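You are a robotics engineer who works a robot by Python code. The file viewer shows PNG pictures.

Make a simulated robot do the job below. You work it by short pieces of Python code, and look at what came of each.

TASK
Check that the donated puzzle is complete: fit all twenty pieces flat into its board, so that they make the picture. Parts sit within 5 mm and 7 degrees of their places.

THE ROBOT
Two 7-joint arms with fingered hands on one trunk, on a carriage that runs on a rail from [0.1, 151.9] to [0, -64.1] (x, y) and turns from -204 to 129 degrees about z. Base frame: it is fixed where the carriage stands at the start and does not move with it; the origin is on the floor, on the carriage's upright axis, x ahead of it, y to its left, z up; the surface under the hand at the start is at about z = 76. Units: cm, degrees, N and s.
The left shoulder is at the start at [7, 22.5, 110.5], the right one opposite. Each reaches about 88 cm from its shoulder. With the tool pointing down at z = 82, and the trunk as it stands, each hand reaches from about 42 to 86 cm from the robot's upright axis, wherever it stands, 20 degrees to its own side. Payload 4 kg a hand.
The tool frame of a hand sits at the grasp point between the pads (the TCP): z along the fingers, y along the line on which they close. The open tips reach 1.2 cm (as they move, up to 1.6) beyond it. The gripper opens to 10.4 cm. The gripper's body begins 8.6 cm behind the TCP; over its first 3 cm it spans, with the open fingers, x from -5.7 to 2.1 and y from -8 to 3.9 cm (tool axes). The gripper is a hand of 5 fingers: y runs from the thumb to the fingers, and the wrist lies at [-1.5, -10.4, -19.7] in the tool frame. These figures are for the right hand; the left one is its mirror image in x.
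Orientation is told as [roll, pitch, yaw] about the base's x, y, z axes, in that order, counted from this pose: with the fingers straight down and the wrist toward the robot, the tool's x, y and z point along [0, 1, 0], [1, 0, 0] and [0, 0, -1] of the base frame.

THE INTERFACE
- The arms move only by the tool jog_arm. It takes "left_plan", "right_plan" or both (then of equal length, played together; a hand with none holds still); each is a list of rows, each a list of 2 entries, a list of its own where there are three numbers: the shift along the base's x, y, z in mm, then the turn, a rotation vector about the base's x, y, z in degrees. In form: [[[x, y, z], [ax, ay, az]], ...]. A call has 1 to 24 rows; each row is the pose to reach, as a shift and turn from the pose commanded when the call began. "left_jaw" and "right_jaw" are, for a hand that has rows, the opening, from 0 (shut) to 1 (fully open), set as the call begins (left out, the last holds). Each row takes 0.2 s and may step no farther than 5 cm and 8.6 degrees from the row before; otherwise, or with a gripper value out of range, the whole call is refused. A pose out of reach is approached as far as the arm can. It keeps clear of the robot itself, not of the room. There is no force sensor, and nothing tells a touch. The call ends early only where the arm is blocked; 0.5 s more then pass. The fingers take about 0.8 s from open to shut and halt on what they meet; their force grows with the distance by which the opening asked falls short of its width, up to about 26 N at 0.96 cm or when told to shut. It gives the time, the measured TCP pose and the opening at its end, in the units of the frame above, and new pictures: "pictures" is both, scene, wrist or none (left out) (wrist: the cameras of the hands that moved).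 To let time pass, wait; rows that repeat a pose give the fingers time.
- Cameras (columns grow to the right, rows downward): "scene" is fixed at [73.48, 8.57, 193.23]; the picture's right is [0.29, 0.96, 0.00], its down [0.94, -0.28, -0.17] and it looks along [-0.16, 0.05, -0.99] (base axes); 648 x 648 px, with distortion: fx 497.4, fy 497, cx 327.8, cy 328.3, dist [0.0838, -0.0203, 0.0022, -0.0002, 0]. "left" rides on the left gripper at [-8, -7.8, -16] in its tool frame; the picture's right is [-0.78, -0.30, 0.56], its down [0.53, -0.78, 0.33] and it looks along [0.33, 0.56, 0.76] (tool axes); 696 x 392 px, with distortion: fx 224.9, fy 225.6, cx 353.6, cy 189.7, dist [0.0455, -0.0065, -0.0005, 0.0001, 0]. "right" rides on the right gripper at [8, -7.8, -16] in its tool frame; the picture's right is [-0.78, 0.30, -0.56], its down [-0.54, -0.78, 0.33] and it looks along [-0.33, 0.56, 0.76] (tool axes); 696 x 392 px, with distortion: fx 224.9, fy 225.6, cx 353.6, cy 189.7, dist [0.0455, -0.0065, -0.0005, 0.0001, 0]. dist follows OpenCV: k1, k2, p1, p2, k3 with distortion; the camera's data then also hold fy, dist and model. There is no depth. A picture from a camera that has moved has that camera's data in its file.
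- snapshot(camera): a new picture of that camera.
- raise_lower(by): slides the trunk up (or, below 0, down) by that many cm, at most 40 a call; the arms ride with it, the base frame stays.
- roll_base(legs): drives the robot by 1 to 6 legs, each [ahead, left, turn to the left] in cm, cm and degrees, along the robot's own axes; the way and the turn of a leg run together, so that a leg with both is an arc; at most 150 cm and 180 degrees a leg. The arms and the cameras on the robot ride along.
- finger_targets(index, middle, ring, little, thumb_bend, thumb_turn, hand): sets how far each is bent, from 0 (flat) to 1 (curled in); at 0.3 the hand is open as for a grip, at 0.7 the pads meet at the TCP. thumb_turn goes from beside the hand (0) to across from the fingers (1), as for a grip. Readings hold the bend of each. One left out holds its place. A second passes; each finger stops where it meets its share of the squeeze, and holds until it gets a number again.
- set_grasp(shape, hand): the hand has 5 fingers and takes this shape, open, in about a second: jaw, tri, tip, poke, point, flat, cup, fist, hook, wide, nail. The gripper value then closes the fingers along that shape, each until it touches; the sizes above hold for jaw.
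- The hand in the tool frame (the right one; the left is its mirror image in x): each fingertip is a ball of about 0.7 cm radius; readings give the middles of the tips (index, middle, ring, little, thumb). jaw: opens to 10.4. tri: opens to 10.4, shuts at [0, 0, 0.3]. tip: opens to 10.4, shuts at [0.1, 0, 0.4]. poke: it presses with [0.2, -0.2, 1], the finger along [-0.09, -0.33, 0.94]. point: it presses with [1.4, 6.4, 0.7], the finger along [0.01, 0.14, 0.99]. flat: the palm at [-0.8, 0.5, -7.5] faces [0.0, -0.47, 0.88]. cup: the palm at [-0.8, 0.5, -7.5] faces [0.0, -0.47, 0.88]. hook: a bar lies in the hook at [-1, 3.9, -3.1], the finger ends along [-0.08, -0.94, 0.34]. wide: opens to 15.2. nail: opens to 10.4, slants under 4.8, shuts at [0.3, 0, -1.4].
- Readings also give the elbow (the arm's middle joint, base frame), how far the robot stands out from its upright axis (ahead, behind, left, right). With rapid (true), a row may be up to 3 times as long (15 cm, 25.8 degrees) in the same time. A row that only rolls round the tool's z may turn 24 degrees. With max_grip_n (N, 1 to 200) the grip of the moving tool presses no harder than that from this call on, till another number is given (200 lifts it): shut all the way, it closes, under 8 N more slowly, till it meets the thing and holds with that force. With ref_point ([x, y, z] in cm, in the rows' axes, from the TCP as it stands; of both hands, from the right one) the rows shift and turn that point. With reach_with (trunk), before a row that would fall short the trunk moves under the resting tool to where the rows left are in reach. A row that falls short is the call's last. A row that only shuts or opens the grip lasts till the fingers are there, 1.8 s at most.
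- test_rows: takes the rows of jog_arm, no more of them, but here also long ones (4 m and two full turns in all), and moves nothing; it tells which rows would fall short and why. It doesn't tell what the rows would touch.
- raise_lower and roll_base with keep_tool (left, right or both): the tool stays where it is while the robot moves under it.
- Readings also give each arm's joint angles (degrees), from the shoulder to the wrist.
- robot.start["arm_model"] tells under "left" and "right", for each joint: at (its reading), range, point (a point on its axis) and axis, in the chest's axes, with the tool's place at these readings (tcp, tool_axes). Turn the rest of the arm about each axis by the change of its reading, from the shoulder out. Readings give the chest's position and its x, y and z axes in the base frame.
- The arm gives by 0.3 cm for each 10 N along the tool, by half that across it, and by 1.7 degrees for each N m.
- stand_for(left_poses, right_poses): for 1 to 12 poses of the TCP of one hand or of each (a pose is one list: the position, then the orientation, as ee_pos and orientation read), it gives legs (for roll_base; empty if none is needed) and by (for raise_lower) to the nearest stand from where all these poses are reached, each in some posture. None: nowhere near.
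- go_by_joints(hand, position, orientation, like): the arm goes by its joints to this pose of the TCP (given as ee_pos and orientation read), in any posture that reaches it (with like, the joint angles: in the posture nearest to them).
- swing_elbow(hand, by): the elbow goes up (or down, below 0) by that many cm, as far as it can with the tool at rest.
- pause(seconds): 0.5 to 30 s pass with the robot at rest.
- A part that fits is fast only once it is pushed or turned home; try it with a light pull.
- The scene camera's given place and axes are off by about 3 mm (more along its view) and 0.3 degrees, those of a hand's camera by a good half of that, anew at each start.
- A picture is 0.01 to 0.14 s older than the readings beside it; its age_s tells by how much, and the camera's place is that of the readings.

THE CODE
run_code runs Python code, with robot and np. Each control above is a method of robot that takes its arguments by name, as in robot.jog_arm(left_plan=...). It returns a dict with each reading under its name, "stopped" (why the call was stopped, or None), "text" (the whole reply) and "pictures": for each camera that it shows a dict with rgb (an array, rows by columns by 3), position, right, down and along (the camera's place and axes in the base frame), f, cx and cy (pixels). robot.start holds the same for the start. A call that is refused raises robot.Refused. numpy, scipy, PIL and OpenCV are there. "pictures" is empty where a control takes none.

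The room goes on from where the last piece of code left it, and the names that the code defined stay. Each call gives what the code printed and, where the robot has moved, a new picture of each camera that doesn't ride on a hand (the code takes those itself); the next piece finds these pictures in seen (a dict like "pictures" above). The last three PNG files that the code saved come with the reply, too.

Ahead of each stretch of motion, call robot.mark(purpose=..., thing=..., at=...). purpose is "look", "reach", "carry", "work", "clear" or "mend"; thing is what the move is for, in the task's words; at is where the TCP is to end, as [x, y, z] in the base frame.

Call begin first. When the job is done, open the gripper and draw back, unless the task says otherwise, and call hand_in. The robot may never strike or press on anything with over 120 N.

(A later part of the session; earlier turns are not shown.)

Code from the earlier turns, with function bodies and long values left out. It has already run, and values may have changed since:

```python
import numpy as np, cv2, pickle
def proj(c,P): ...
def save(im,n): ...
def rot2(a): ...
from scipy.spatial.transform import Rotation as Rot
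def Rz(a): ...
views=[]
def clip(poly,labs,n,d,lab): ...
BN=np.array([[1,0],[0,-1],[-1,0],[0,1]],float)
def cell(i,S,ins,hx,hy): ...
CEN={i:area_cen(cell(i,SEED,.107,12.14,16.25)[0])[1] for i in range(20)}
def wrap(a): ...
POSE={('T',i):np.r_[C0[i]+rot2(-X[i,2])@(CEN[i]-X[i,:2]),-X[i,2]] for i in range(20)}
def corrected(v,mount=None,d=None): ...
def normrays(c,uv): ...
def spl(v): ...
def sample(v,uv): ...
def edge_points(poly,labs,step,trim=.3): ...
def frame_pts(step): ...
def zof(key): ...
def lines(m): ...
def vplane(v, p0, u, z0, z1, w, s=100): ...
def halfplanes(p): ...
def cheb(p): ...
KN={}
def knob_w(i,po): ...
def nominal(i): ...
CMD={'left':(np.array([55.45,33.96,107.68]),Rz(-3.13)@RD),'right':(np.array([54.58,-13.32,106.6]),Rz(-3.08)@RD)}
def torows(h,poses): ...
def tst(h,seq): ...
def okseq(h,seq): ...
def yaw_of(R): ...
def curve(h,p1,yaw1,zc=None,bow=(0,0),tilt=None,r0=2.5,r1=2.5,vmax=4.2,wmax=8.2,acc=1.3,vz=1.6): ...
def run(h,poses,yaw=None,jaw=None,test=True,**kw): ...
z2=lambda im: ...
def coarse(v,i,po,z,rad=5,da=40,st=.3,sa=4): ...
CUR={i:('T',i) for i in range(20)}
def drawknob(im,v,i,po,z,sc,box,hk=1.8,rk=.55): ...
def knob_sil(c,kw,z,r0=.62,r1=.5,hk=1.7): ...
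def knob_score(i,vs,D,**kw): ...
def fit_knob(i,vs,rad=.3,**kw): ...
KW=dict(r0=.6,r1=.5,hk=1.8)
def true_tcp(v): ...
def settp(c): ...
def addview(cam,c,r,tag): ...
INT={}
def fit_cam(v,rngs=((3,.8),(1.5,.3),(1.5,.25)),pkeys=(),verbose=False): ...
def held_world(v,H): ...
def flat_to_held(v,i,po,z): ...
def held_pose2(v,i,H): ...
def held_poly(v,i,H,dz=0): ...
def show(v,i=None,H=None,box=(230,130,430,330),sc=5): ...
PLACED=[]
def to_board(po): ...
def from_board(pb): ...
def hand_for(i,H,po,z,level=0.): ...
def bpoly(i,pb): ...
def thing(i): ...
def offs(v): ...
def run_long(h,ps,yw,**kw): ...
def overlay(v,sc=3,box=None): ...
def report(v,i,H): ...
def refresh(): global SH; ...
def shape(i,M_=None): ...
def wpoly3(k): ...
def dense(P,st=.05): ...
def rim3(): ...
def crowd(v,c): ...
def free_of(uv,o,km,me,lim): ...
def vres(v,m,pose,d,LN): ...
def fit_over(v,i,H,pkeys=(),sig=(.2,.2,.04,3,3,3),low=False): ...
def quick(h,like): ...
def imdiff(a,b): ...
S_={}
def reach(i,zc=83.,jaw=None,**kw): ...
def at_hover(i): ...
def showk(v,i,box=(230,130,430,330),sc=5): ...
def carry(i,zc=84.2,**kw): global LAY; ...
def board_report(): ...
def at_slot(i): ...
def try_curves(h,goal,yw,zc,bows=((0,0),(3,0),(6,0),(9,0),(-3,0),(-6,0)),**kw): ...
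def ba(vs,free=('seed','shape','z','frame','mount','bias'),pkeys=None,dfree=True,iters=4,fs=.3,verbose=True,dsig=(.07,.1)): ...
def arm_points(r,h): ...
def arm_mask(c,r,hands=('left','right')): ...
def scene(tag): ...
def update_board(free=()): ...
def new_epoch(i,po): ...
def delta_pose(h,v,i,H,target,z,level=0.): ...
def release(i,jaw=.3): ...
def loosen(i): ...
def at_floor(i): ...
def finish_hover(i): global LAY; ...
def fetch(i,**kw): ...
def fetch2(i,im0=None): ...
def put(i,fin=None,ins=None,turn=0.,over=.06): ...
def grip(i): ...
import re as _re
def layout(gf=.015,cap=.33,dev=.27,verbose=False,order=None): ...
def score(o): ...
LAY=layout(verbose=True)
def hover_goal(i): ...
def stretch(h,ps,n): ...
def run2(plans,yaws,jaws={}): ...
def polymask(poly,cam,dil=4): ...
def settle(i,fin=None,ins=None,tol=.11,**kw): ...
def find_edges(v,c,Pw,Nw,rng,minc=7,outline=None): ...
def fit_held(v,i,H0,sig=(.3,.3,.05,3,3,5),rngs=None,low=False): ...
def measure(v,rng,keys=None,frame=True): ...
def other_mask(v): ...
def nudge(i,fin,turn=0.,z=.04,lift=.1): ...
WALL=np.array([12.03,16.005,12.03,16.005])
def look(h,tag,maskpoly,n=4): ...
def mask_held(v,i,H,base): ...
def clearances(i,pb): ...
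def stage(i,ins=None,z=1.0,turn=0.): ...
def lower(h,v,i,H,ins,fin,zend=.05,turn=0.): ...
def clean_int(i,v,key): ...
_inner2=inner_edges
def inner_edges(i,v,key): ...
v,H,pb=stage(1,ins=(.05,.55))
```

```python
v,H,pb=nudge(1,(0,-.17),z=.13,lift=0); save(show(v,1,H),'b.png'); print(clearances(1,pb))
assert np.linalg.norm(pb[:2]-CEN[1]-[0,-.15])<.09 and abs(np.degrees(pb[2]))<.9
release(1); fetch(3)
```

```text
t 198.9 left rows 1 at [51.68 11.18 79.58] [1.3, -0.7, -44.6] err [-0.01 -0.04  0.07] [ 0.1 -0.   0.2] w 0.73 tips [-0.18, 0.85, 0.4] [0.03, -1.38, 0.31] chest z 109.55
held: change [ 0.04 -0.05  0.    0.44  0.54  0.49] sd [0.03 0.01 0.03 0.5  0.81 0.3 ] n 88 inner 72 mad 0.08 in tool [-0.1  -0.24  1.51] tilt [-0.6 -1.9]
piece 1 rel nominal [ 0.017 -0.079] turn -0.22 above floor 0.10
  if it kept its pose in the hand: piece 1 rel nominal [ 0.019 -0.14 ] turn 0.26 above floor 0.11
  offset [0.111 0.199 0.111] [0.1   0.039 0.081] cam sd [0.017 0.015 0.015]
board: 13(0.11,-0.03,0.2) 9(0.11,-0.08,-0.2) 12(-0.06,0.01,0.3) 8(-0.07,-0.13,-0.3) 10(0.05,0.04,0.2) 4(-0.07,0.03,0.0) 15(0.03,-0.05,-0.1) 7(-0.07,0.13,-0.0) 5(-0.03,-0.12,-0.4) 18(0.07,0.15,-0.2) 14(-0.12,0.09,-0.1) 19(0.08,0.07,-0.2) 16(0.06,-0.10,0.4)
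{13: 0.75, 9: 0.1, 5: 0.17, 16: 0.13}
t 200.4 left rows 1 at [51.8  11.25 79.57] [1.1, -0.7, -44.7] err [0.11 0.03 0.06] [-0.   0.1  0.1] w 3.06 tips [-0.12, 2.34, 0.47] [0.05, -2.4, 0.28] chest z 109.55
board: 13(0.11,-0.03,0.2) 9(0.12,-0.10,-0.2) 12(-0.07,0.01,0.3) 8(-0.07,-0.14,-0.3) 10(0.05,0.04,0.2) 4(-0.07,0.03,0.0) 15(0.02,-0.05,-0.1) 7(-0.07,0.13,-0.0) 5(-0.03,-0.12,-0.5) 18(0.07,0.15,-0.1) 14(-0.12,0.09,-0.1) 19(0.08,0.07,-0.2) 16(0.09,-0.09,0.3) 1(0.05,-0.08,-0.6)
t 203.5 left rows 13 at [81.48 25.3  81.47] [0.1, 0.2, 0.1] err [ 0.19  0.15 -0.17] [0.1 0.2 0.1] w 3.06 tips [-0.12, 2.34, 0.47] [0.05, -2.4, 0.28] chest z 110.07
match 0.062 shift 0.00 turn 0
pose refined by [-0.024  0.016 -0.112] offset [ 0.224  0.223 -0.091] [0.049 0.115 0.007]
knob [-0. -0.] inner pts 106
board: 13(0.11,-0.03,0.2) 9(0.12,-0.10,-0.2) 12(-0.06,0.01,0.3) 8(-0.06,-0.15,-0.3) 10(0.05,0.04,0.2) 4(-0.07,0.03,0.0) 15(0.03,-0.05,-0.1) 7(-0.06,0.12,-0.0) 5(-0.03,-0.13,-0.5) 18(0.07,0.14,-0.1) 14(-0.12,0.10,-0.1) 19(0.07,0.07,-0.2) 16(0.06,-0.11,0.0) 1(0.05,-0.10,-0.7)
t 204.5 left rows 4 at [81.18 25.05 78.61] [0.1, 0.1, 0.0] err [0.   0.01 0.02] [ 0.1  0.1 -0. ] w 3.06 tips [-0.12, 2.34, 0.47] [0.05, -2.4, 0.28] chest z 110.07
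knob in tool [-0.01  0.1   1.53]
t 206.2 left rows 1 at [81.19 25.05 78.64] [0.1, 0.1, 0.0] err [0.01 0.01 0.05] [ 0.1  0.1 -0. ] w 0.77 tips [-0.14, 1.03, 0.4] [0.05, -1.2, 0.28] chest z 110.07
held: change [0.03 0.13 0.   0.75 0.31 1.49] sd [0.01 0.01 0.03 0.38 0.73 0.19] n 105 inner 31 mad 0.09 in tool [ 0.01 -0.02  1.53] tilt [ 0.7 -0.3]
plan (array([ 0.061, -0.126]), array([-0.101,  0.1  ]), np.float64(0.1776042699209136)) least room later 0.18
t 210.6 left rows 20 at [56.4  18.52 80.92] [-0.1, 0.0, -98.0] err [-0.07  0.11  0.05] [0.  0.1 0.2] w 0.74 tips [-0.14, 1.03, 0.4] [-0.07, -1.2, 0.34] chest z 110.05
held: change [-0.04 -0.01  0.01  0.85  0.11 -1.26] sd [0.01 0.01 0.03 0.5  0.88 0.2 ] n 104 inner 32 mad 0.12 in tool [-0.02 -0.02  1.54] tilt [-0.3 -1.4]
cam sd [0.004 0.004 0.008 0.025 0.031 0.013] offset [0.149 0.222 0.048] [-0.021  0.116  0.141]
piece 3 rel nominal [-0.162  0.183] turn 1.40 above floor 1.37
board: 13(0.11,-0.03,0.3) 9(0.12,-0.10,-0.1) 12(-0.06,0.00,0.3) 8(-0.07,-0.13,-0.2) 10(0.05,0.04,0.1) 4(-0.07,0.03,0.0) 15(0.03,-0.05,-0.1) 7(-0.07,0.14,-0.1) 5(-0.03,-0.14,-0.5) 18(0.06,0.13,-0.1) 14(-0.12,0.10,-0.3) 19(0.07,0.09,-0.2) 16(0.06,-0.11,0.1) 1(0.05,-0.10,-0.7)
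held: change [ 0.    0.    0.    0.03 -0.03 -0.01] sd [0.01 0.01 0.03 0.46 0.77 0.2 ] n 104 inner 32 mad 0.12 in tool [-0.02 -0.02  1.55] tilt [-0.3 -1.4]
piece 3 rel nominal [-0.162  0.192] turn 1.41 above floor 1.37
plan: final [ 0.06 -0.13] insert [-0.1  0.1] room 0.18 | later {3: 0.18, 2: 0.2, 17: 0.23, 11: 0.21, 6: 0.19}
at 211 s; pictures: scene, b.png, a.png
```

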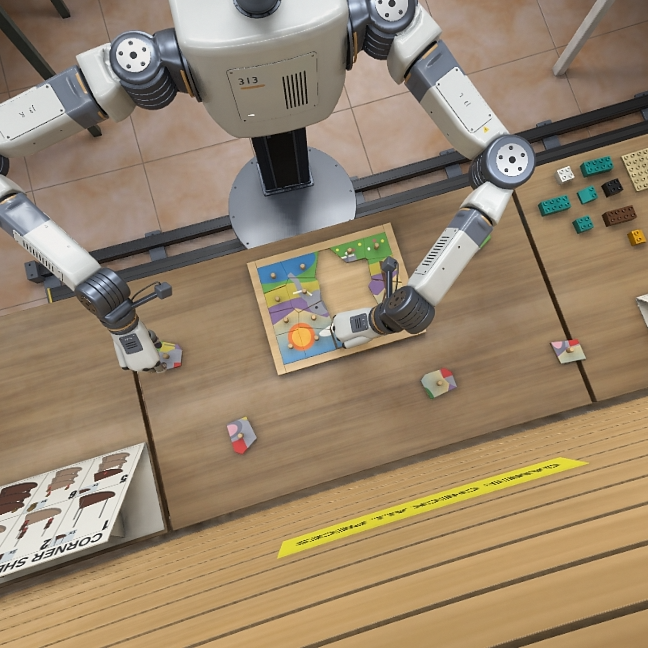

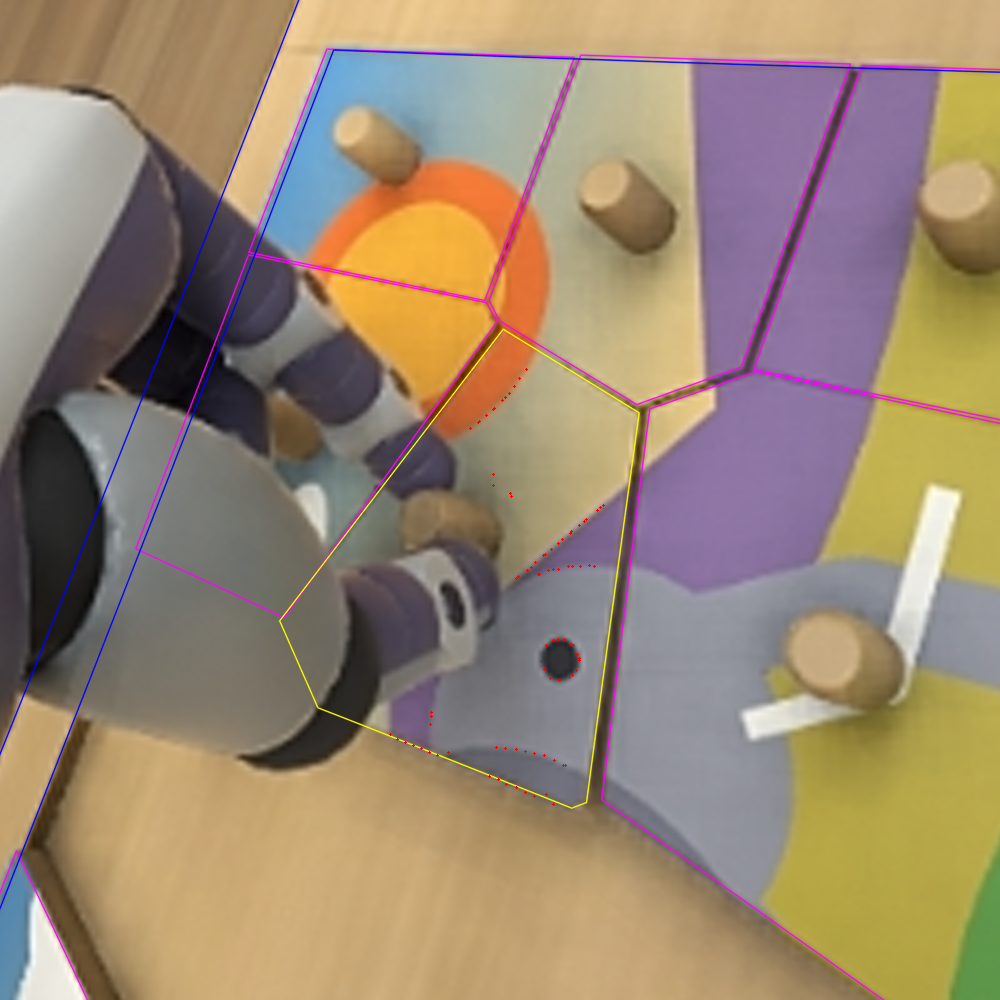

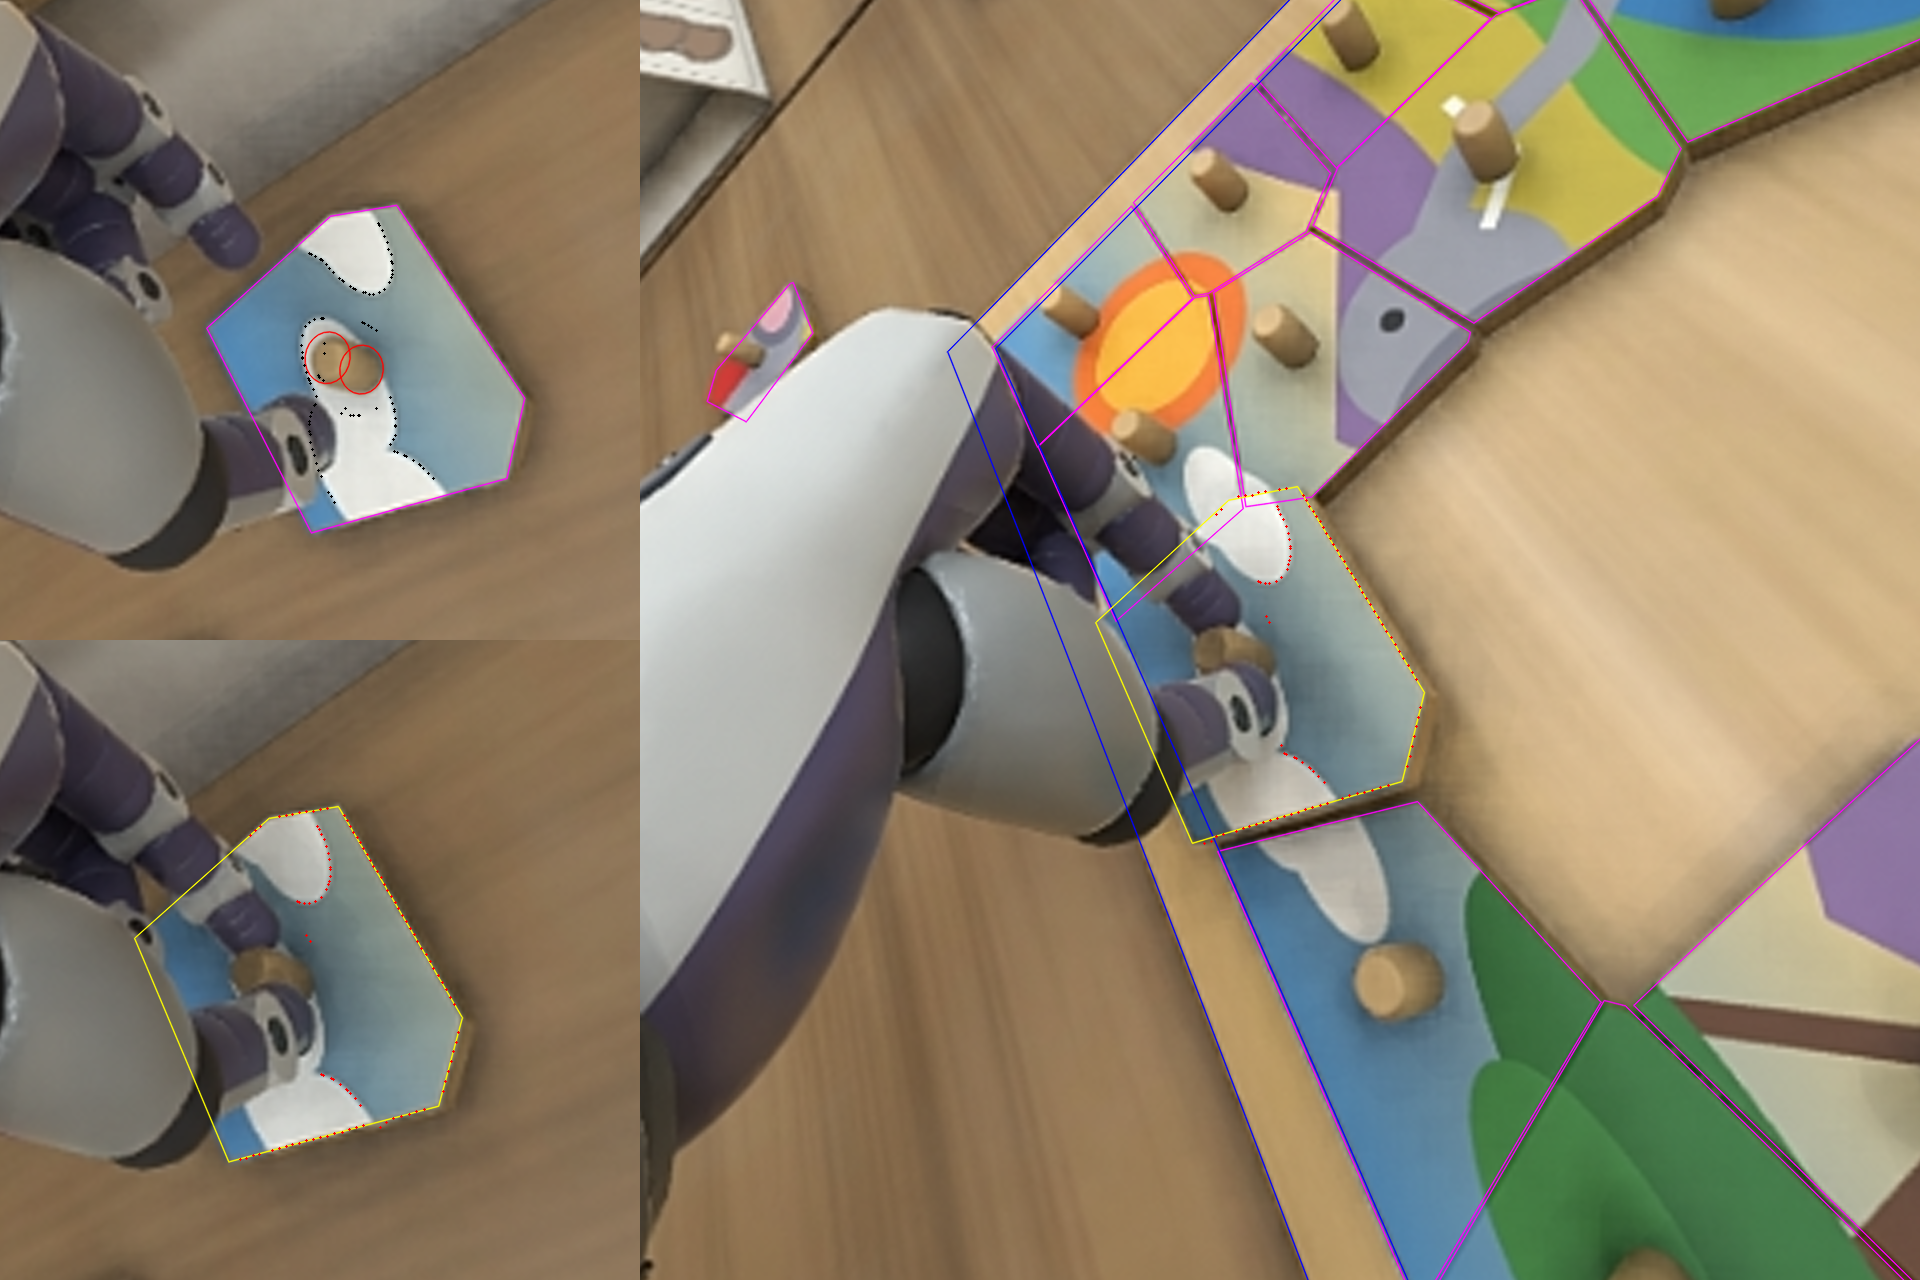

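```python
from scipy.optimize import minimize
def clr(i,pb):
    p=bpoly(i,pb); out=[lim-(p@nn).max() for nn,lim in zip(BN,WALL)]; n1,d1=halfplanes(p)
    for k in PLACED:
        if k==i or np.linalg.norm(CEN[k]-CEN[i])>11: continue
        q=bpoly(k,to_board(POSE[CUR[k]])); n2,d2=halfplanes(q); out.append(max(((q@n1.T).min(0)-d1).max(),((p@n2.T).min(0)-d2).max()))
    return np.array(out)
def best_insert(i):
    f=lambda x:.02*np.log(np.exp(-np.minimum(clr(i,np.r_[CEN[i]+x[:2],x[2]*.2]),.4)/.02).sum())+.02*x[2]**2
    x0=np.r_[LAY[i][1],0]; s=minimize(f,x0,method='Nelder-Mead',options=dict(initial_simplex=np.vstack([x0,x0+.05*np.eye(3)]),xatol=1e-3,fatol=1e-4)).x
    pb=np.r_[CEN[i]+s[:2],s[2]*.2]; print('best insert',s[:2].round(2),'turn %.2f'%np.degrees(pb[2]),clearances(i,pb)); return s[:2],np.degrees(pb[2])
ins,tn=best_insert(3)
v,H,pb=stage(3,ins=ins,turn=tn); save(show(v,3,H),'b.png')
```

```text
best insert [-0.15  0.12] turn -0.09 {'far': 0.22, 18: 0.2, 16: 0.35, 1: 0.19}
t 211.4 left rows 1 at [56.5  18.49 80.44] [-0.2, -1.0, -99.5] err [ 0.01  0.12 -0.05] [0.  0.1 0.2] w 0.74 tips [-0.14, 1.03, 0.4] [-0.07, -1.2, 0.34] chest z 110.05
held: change [ 0.    0.    0.   -0.07  0.16  0.02] sd [0.01 0.01 0.03 0.47 0.83 0.2 ] n 104 inner 32 mad 0.11 in tool [-0.02 -0.02  1.55] tilt [-0.2 -0.3]
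piece 3 rel nominal [-0.206 -0.007] turn -0.11 above floor 0.99
  offset [0.09  0.108 0.052] [-0.005  0.123  0.138] {'far': 0.28, 18: 0.33, 16: 0.23, 1: 0.06}
at 211 s; pictures: scene, b.png
```

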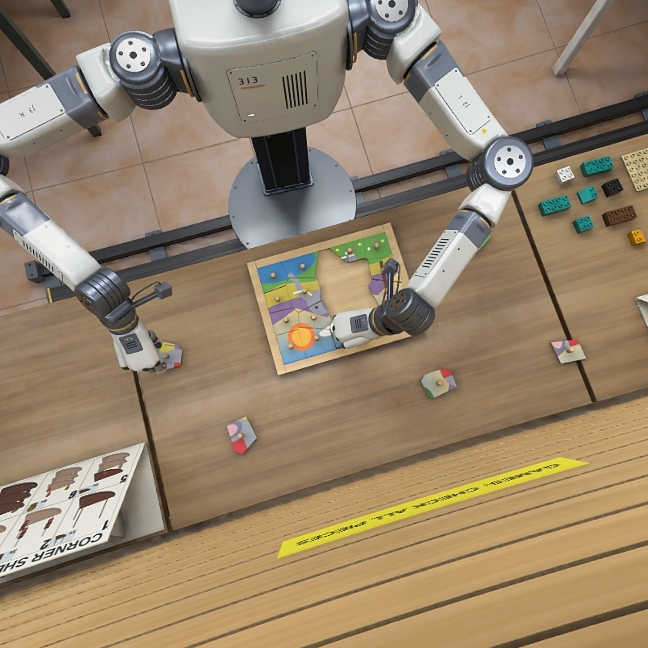

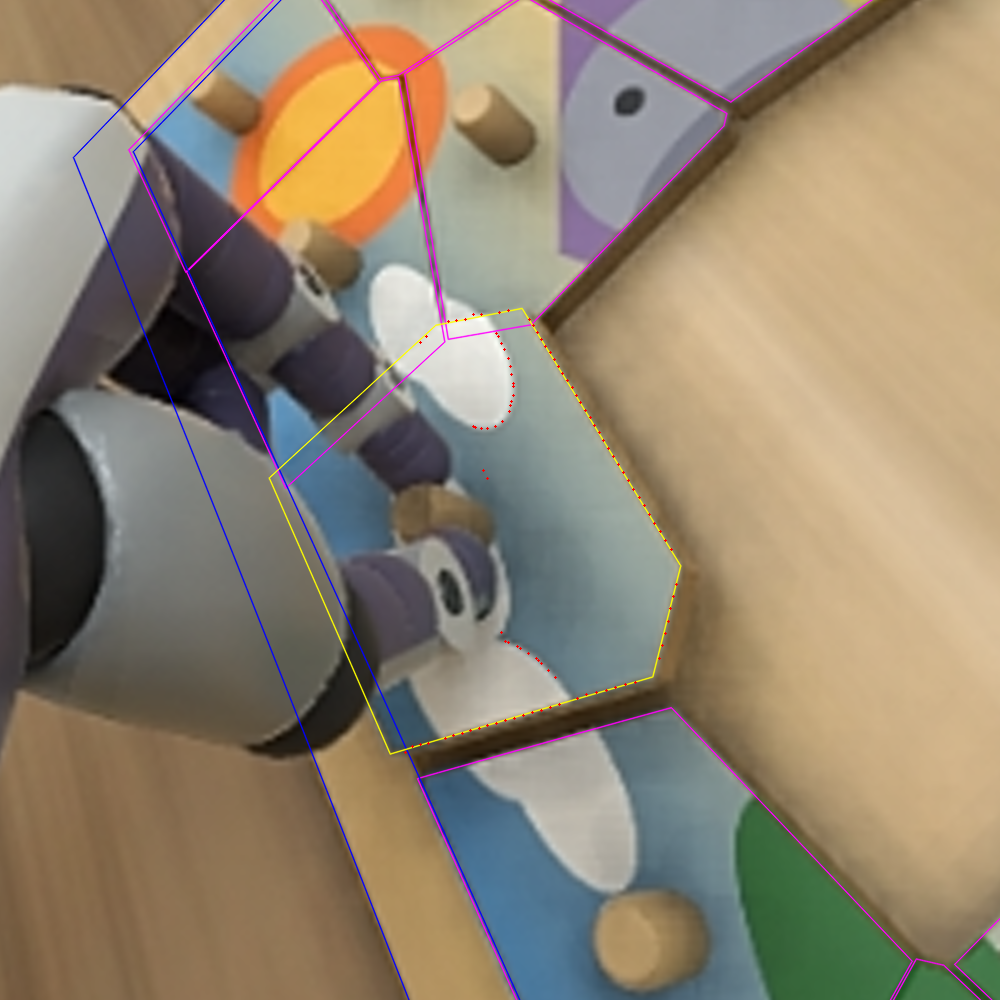

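```python
v,H,pb=stage(3,ins=(-.13,.13),z=.88)
cl=clearances(3,pb)
if min(cl.values())>.11:
    cur=pb[:2]-CEN[3]
    v,H,pb=put(3,fin=(.07,-.13),ins=.5*(cur+np.array([-.15,.12])),over=.06); print(clearances(3,pb))
save(show(v,3,H),'b.png')
```

```text
t 211.9 left rows 1 at [56.66 18.6  80.39] [-0.2, -1.0, -99.4] err [0.09 0.08 0.01] [ 0.3 -0.   0.2] w 0.74 tips [-0.14, 1.03, 0.4] [-0.07, -1.2, 0.34] chest z 110.05
held: change [-0.   -0.    0.    0.05 -0.13 -0.03] sd [0.01 0.01 0.03 0.46 0.82 0.2 ] n 104 inner 32 mad 0.13 in tool [-0.02 -0.02  1.55] tilt [-0.1 -0.4]
piece 3 rel nominal [-0.015  0.175] turn 0.00 above floor 0.88
  offset [0.203 0.143 0.048] [ 0.252 -0.01   0.118] {'far': 0.09, 18: 0.1, 16: 0.41, 1: 0.31}
at 212 s; pictures: scene, b.png
```

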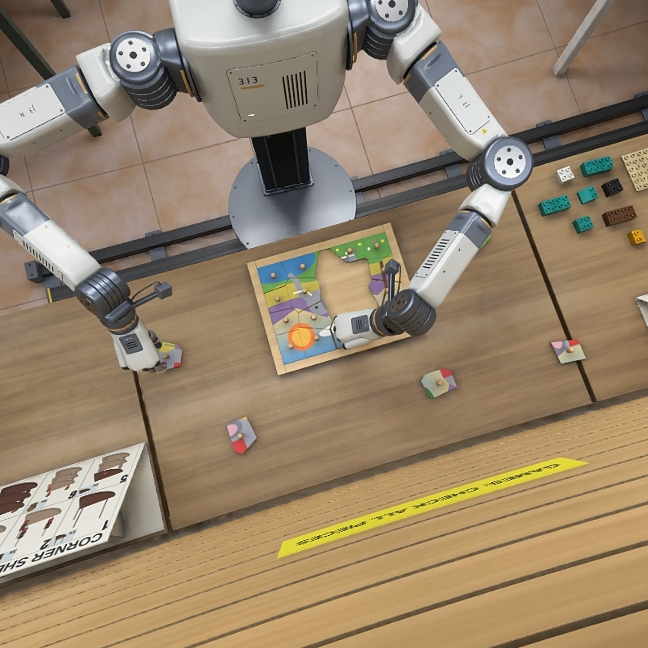

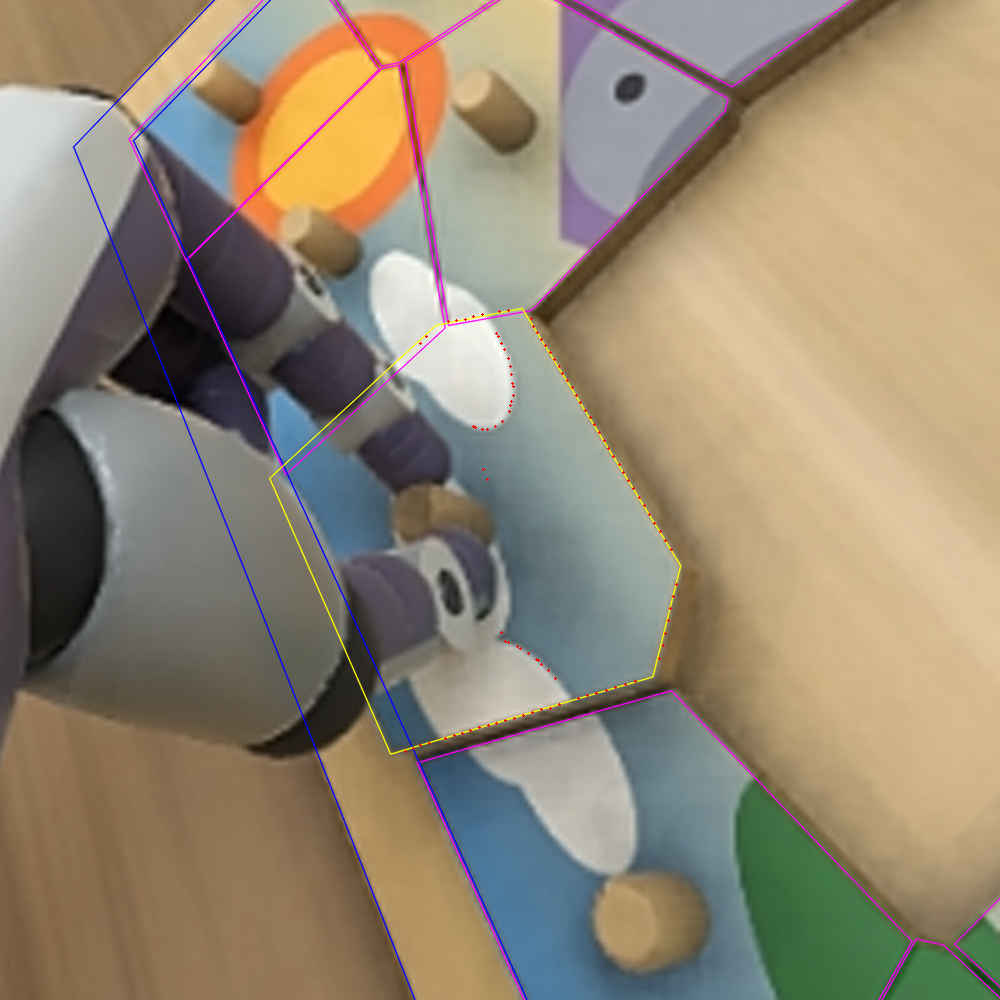

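```python
groups={}
for w in views:
    if w['cam']=='scene' or 'cmd' not in w or 'd' not in w: continue
    m=_re.match(r'([a-z]+)(\d+)',w['tag']); g=(w['cam'],int(m[2]),'slot' if m[1] in('over','stage','in','rel') else 'pick'); groups.setdefault(g,[]).append(w)
rowsd=[]
for g,ws in groups.items():
    for a,b in zip(ws,ws[1:]):
        mv=b['cmd'][0]-a['cmd'][0]; do=offs(b)[0]-offs(a)[0]
        if np.linalg.norm(mv)>1e-6 and np.linalg.norm(mv[:2])<1.5: rowsd.append(np.r_[mv,do]); 
rowsd=np.array(rowsd); print(len(rowsd),'sd of change',rowsd[:,3:].std(0),'mean',rowsd[:,3:].mean(0),'corr with move',[np.corrcoef(np.clip(rowsd[:,k],-.2,.2),rowsd[:,3+k])[0,1].round(2) for k in range(2)])
for g,ws in groups.items():
    if g[2]=='slot': print(g,' | '.join('%s %.2f %.2f %.2f'%(w['tag'][:4],*offs(w)[0]) for w in ws))
```

```text
37 sd of change [0.068 0.062 0.06 ] mean [-0.005 -0.004  0.002] corr with move [np.float64(-0.13), np.float64(0.02)]
('right', 13, 'slot') over 0.11 0.10 0.18 | in13 0.07 0.14 0.17 | in13 0.06 0.15 0.18 | rel1 0.13 0.04 0.16
('right', 9, 'slot') over 0.14 0.13 0.14 | in9 0.04 0.15 0.08 | in9 -0.01 0.16 0.06 | rel9 0.05 0.13 0.06
('right', 12, 'slot') over 0.07 0.09 0.08 | in12 0.10 0.08 0.12 | rel1 0.10 0.06 0.14
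('right', 8, 'slot') over 0.15 0.16 0.08 | in8 0.16 0.09 0.08 | rel8 0.18 0.08 0.11
('right', 10, 'slot') over 0.20 0.08 0.22 | in10 0.17 0.08 0.15 | rel1 0.15 0.11 0.09
('right', 4, 'slot') over 0.10 -0.06 0.09 | in4 0.27 -0.04 0.12 | in4 0.29 -0.03 0.10 | rel4 0.18 0.07 0.06
('left', 15, 'slot') over 0.07 0.06 0.02 | in15 0.10 0.08 0.13 | rel1 0.09 0.08 0.13
('right', 7, 'slot') over 0.27 0.07 0.04 | stag 0.31 0.07 0.07 | in7 0.24 -0.08 0.10 | in7 0.23 -0.09 0.02 | rel7 0.24 -0.08 0.02
('right', 5, 'slot') over 0.02 0.00 -0.07 | in5 0.14 -0.02 -0.01 | rel5 0.14 -0.04 -0.02
('left', 18, 'slot') over 0.16 0.09 0.07 | in18 0.12 -0.03 0.07 | rel1 0.08 0.02 0.07
('left', 14, 'slot') over 0.14 0.09 0.19 | in14 0.13 0.06 0.11 | rel1 0.15 0.09 0.11
('left', 19, 'slot') over 0.06 0.11 0.02 | in19 0.16 0.12 0.13 | rel1 0.17 0.18 0.10
('left', 16, 'slot') over 0.18 0.13 -0.04 | in16 0.14 0.15 0.01 | rel1 0.13 0.13 0.03
('left', 1, 'slot') over 0.15 0.08 0.08 | stag 0.16 0.08 0.08 | in1 0.09 0.18 0.14 | in1 0.11 0.20 0.11 | rel1 0.15 0.11 0.06
('left', 3, 'slot') over 0.15 0.23 0.06 | stag 0.09 0.11 0.05 | stag 0.20 0.14 0.05
at 212 s; pictures: none, as the robot has not moved
```

```python
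def mean_off(h,i):
    ws=[w for w in views if w['cam']==h and 'd' in w and _re.fullmatch(r'(over|stage|in)%d[a-z]?'%i,w['tag'])]; o=[offs(w) for w in ws]
    return np.mean([a for a,_ in o],0),np.mean([b for _,b in o],0)
def delta_pose(h,v,i,H,target,z,level=0.):
    po,z0=held_pose2(v,i,H); w=from_board(target); tp,_=true_tcp(v); k0,R=held_world(v,H); mo,mr=mean_off(h,i); o,orr=offs(v)
    da=np.degrees(wrap(w[2]-po[2])); n=R[:,2]; D=Rz(da)@Rot.from_rotvec(level*np.cross(n,[0,0,1.])).as_matrix()
    tp1=np.r_[knob_w(i,w),z]+D@(tp-k0); dz=orr[2]-mr[2]
    return tp1-mo,Rz(dz)@D@CMD[h][1],da+dz
print(mean_off('left',3))
v,H,pb=put(3,fin=(.07,-.13),ins=(-.14,.11),over=.04); print(clearances(3,pb)); save(show(v,3,H),'b.png')
```

```text
(array([0.147, 0.161, 0.052]), array([0.073, 0.07 , 0.133]))
t 213.4 left rows 6 at [56.82 18.33 79.65] [-0.3, -1.5, -99.5] err [0.08 0.16 0.1 ] [0.1 0.1 0.1] w 0.74 tips [-0.14, 1.03, 0.4] [-0.07, -1.2, 0.34] chest z 110.05
held: change [-0.01  0.02  0.    0.4   0.73  0.02] sd [0.01 0.01 0.03 0.57 0.83 0.22] n 93 inner 33 mad 0.08 in tool [-0.03 -0.01  1.55] tilt [-0.7 -0.2]
piece 3 rel nominal [ 0.071 -0.171] turn -0.03 above floor 0.04
  if it kept its pose in the hand: piece 3 rel nominal [ 0.087 -0.156] turn -0.02 above floor 0.04
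  offset [0.141 0.17  0.046] [0.059 0.123 0.109] cam sd [0.011 0.015 0.014]
board: 13(0.10,-0.03,0.3) 9(0.11,-0.11,-0.2) 12(-0.05,0.00,0.3) 8(-0.07,-0.13,-0.1) 10(0.05,0.04,0.1) 4(-0.07,0.03,0.0) 15(0.04,-0.04,-0.1) 7(-0.06,0.16,-0.4) 5(-0.03,-0.14,-0.4) 18(0.06,0.14,-0.2) 14(-0.14,0.10,-0.2) 19(0.07,0.09,-0.3) 16(0.05,-0.12,0.1) 1(0.04,-0.10,-0.6)
{'far': 0.0, 18: 0.4, 16: 0.06, 1: 0.08}
at 213 s; pictures: scene, b.png
```

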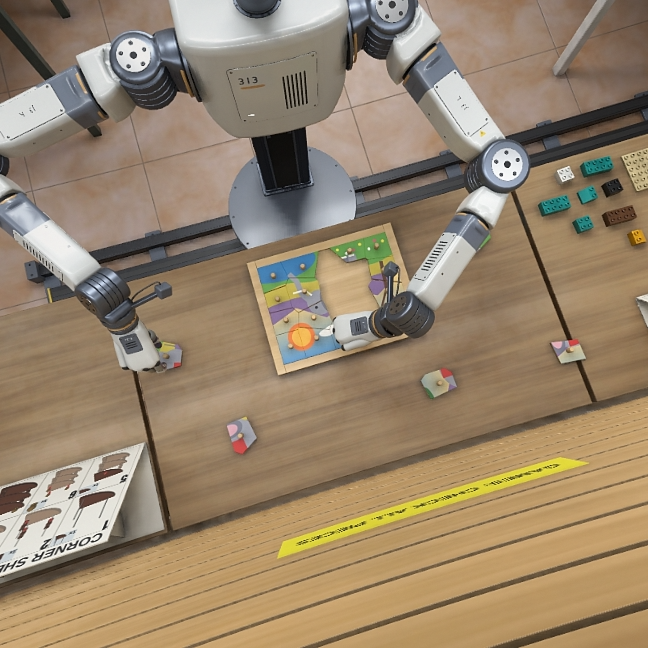

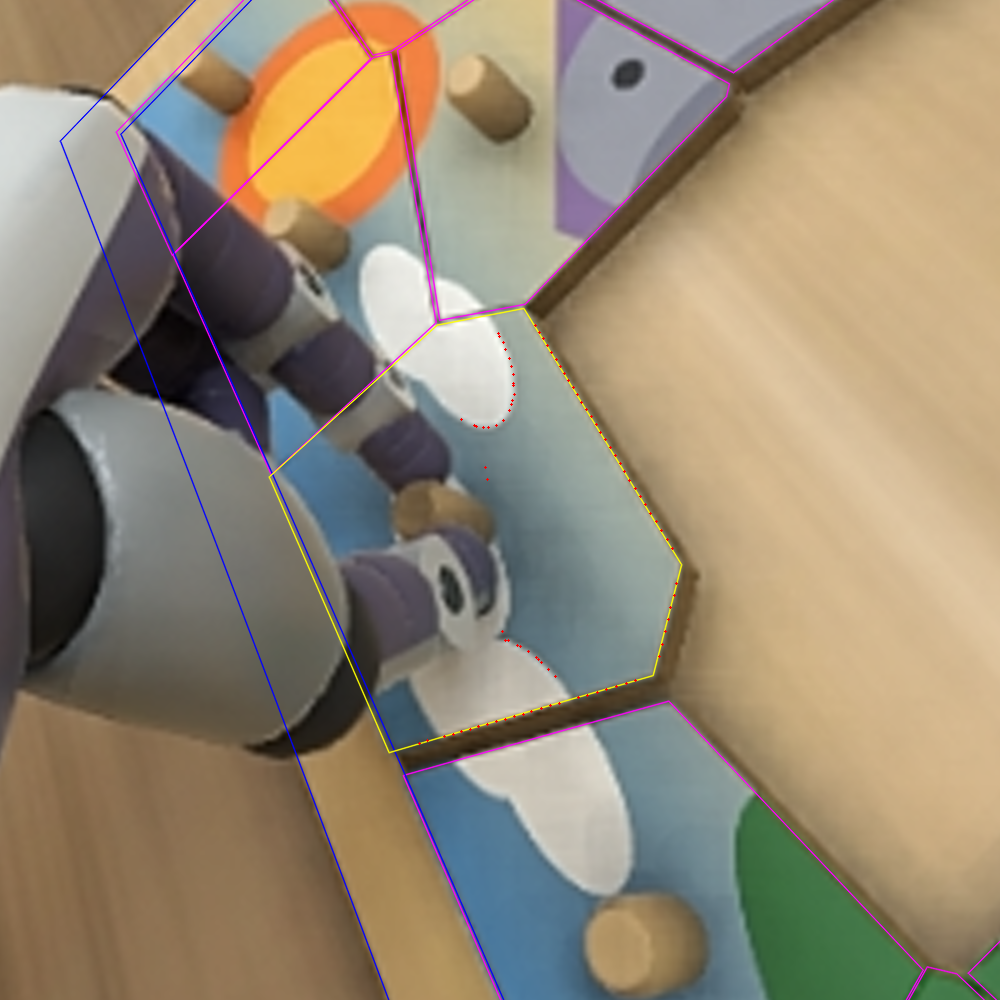

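```python
release(3); fetch(0)
```

```text
t 214.9 left rows 1 at [56.84 18.31 79.66] [-0.3, -1.5, -99.4] err [0.1  0.14 0.11] [0.1 0.1 0.2] w 3.13 tips [0.01, 2.27, 0.43] [-0.07, -2.44, 0.3] chest z 110.05
board: 13(0.10,-0.03,0.4) 9(0.10,-0.11,-0.3) 12(-0.06,0.00,0.3) 8(-0.07,-0.12,-0.1) 10(0.05,0.04,0.1) 4(-0.07,0.03,0.0) 15(0.04,-0.04,-0.1) 7(-0.06,0.16,-0.5) 5(-0.03,-0.14,-0.4) 18(0.06,0.14,-0.1) 14(-0.14,0.10,-0.2) 19(0.07,0.09,-0.3) 16(0.05,-0.12,0.1) 1(0.04,-0.10,-0.7) 3(0.07,-0.19,0.0)
t 219.0 left rows 18 at [75.16 65.55 81.82] [-0.2, 0.0, 10.1] err [-0.05 -0.01  0.12] [-0.2 -0.   0.1] w 3.13 tips [0.01, 2.27, 0.43] [-0.07, -2.44, 0.3] chest z 109.78
match 0.100 shift 0.00 turn -4
pose refined by [-0.026 -0.047  0.326] offset [-0.014 -0.055  0.015] [-0.14  -0.038 -0.005]
knob [0.02 0.07] inner pts 74
board: 13(0.10,-0.03,0.3) 9(0.11,-0.10,-0.3) 12(-0.05,0.00,0.3) 8(-0.07,-0.13,-0.0) 10(0.06,0.03,0.1) 4(-0.07,0.03,-0.0) 15(0.04,-0.04,-0.1) 7(-0.05,0.15,-0.5) 5(-0.03,-0.14,-0.5) 18(0.06,0.14,-0.2) 14(-0.14,0.10,-0.2) 19(0.08,0.09,-0.3) 16(0.06,-0.12,0.2) 1(0.04,-0.10,-0.7) 3(0.07,-0.19,-0.0)
t 220.4 left rows 4 at [75.41 65.94 78.58] [-0.1, 0.0, 10.1] err [0.   0.13 0.1 ] [-0.1 -0.   0.1] w 3.13 tips [0.01, 2.27, 0.43] [-0.07, -2.44, 0.3] chest z 110.26
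knob in tool [-0.15 -0.22  1.51]
t 222.1 left rows 1 at [75.44 65.91 78.58] [-0.1, 0.0, 10.1] err [0.03 0.1  0.1 ] [-0.1 -0.   0.1] w 0.89 tips [-0.13, 0.95, 0.41] [0.03, -1.27, 0.29] chest z 110.26
held: change [-0.01  0.09 -0.01 -0.5   0.39  1.78] sd [0.02 0.02 0.03 0.67 1.04 0.29] n 89 inner 36 mad 0.14 in tool [-0.16 -0.06  1.5 ] tilt [-0.4 -0.5]
plan (array([ 0.115, -0.146]), array([-0.138,  0.141]), np.float64(0.33)) least room later 0.20
t 226.7 left rows 21 at [50.81 18.43 80.85] [0.2, 0.1, 12.9] err [-0.06 -0.04  0.05] [ 0.2  0.1 -0. ] w 0.81 tips [-0.13, 0.95, 0.41] [-0.16, -1.35, 0.28] chest z 109.75
held: change [-0.09 -0.04  0.02  2.86 -0.35 -7.03] sd [0.02 0.02 0.04 0.76 1.5  0.35] n 91 inner 37 mad 0.21 in tool [-0.24 -0.1   1.51] tilt [2.3 0.4]
cam sd [0.004 0.004 0.006 0.028 0.038 0.017] offset [0.102 0.028 0.079] [0.253 0.053 0.098]
piece 0 rel nominal [-0.123  0.046] turn 7.13 above floor 1.37
board: 13(0.10,-0.03,0.3) 9(0.11,-0.09,-0.3) 12(-0.06,-0.01,0.4) 8(-0.07,-0.13,-0.1) 10(0.06,0.03,0.2) 4(-0.07,0.03,-0.0) 15(0.03,-0.04,0.0) 7(-0.06,0.15,-0.4) 5(-0.03,-0.15,-0.5) 18(0.07,0.14,-0.2) 14(-0.13,0.10,-0.1) 19(0.08,0.09,-0.3) 16(0.07,-0.11,0.1) 1(0.04,-0.10,-0.7) 3(0.08,-0.19,-0.0)
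held: change [-0.   -0.01  0.    0.16 -0.24 -0.13] sd [0.02 0.02 0.03 0.58 1.11 0.31] n 92 inner 37 mad 0.19 in tool [-0.24 -0.11  1.52] tilt [2.4 0.6]
piece 0 rel nominal [-0.128  0.045] turn 7.24 above floor 1.36
plan: final [ 0.12 -0.14] insert [-0.13  0.14] room 0.33 | later {2: 0.2, 17: 0.24, 11: 0.21, 6: 0.2}
at 227 s; pictures: scene, a.png
```

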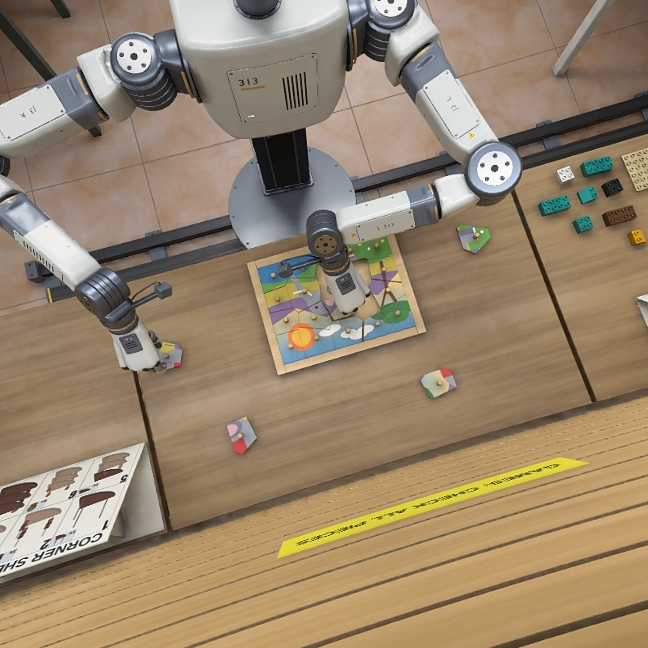

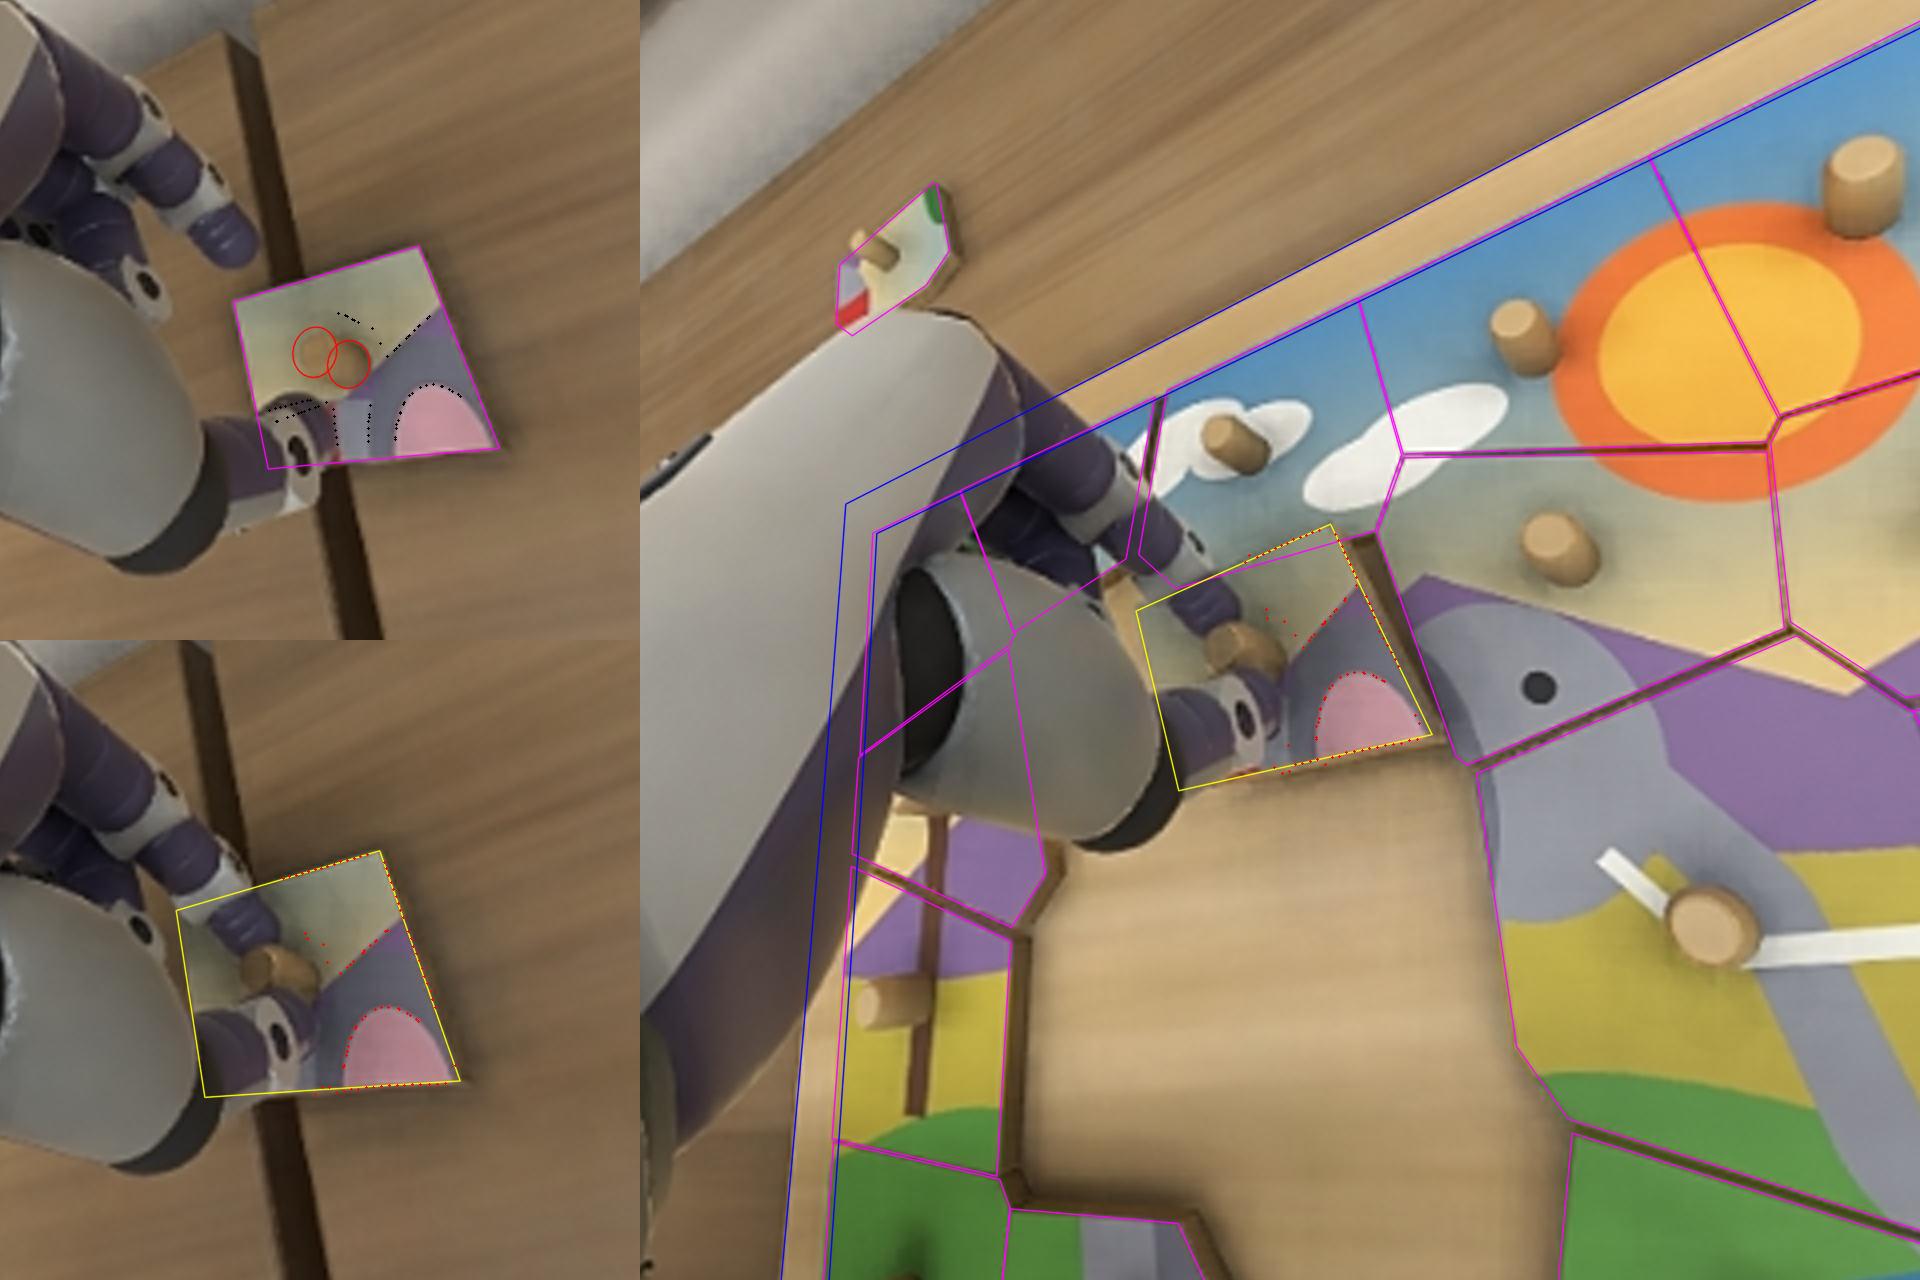

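```python
def drop_shade(i):
    w=[w for w in views if w['tag']=='hover%d'%i][-1]; key=[q for q in w['keys'] if q[1]==i][0]; P,N=INT[i]; c=corrected(w); po=POSE[key]
    W=lambda g:proj(c,np.c_[g@rot2(po[2]).T+po[:2],np.full(len(g),zof(key))]); a=sample(w,W(P+.17*N))+5; b=sample(w,W(P-.17*N))+5; d=np.log(a.clip(1)/b.clip(1))
    ch=np.linalg.norm(d-d.mean(1,keepdims=True),axis=1); u=W(P); vis=w['mask'][np.round(u[:,1]).astype(int),np.round(u[:,0]).astype(int)]==0
    bad=vis&(ch<.05)&(np.abs(d.mean(1))<.18)&(np.linalg.norm(P-KN[i],axis=1)<2.3); INT[i]=(P[~bad],N[~bad]); return int(bad.sum())
print({k:drop_shade(k) for k in PLACED+[0,11]})
v,H,pb=stage(0,ins=(-.15,.17))
assert min(clearances(0,pb).values())>.15
print(clearances(0,np.r_[CEN[0]+[.17,-.19],0]))
v,H,pb=put(0,fin=(.17,-.19),ins=(-.15,.17),over=.04); print(clearances(0,pb)); save(show(v,0,H),'b.png')
```

```text
{13: 0, 9: 0, 12: 0, 8: 0, 10: 7, 4: 0, 15: 0, 7: 0, 5: 0, 18: 0, 14: 2, 19: 2, 16: 0, 1: 9, 3: 13, 0: 9, 11: 0}
t 227.5 left rows 2 at [50.91 18.6  80.47] [0.2, -1.9, 5.8] err [0.06 0.   0.03] [ 0.1 -0.1  0.1] w 0.81 tips [-0.13, 0.95, 0.41] [-0.16, -1.35, 0.28] chest z 109.75
held: change [-0.    0.01  0.   -0.16  0.14  0.05] sd [0.02 0.02 0.03 0.62 1.36 0.32] n 85 inner 33 mad 0.14 in tool [-0.24 -0.1   1.52] tilt [0.5 0. ]
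piece 0 rel nominal [-0.166  0.205] turn 0.02 above floor 0.98
  offset [0.077 0.065 0.061] [ 0.188 -0.043  0.161] {5: 0.73, 1: 0.42, 3: 0.39}
{5: 0.58, 1: -0.01, 3: 0.03}
t 229.1 left rows 6 at [51.18 18.38 79.65] [0.1, -2.2, 5.9] err [-0.01  0.19  0.15] [ 0.1 -0.1  0.2] w 0.81 tips [-0.13, 0.72, 0.42] [-0.05, -1.36, 0.26] chest z 110.05
held: change [ 0.16 -0.13  0.    0.48  0.29  2.56] sd [0.04 0.03 0.04 1.3  1.39 0.89] n 41 inner 21 mad 0.53 in tool [-0.08 -0.23  1.52] tilt [ 0.7 -0.2]
piece 0 rel nominal [-0.035  0.064] turn -2.52 above floor 0.20
  if it kept its pose in the hand: piece 0 rel nominal [ 0.118 -0.081] turn 0.02 above floor 0.20
  offset [0.011 0.189 0.223] [ 0.057 -0.071  0.146] cam sd [0.013 0.01  0.009]
board: 13(0.10,-0.02,0.3) 9(0.09,-0.07,-0.4) 12(-0.06,0.00,0.4) 8(-0.09,-0.15,0.2) 10(0.06,0.03,0.2) 4(-0.07,0.03,-0.0) 15(0.02,-0.05,-0.0) 7(-0.06,0.15,-0.4) 5(-0.04,-0.14,-0.5) 18(0.07,0.14,-0.2) 14(-0.11,0.09,-0.1) 19(0.10,0.06,-0.2) 16(0.08,-0.11,0.1) 1(0.04,-0.11,-0.9) 3(0.09,-0.19,-0.1)
{5: 0.72, 1: 0.25, 3: 0.12}
at 229 s; pictures: scene, b.png
```

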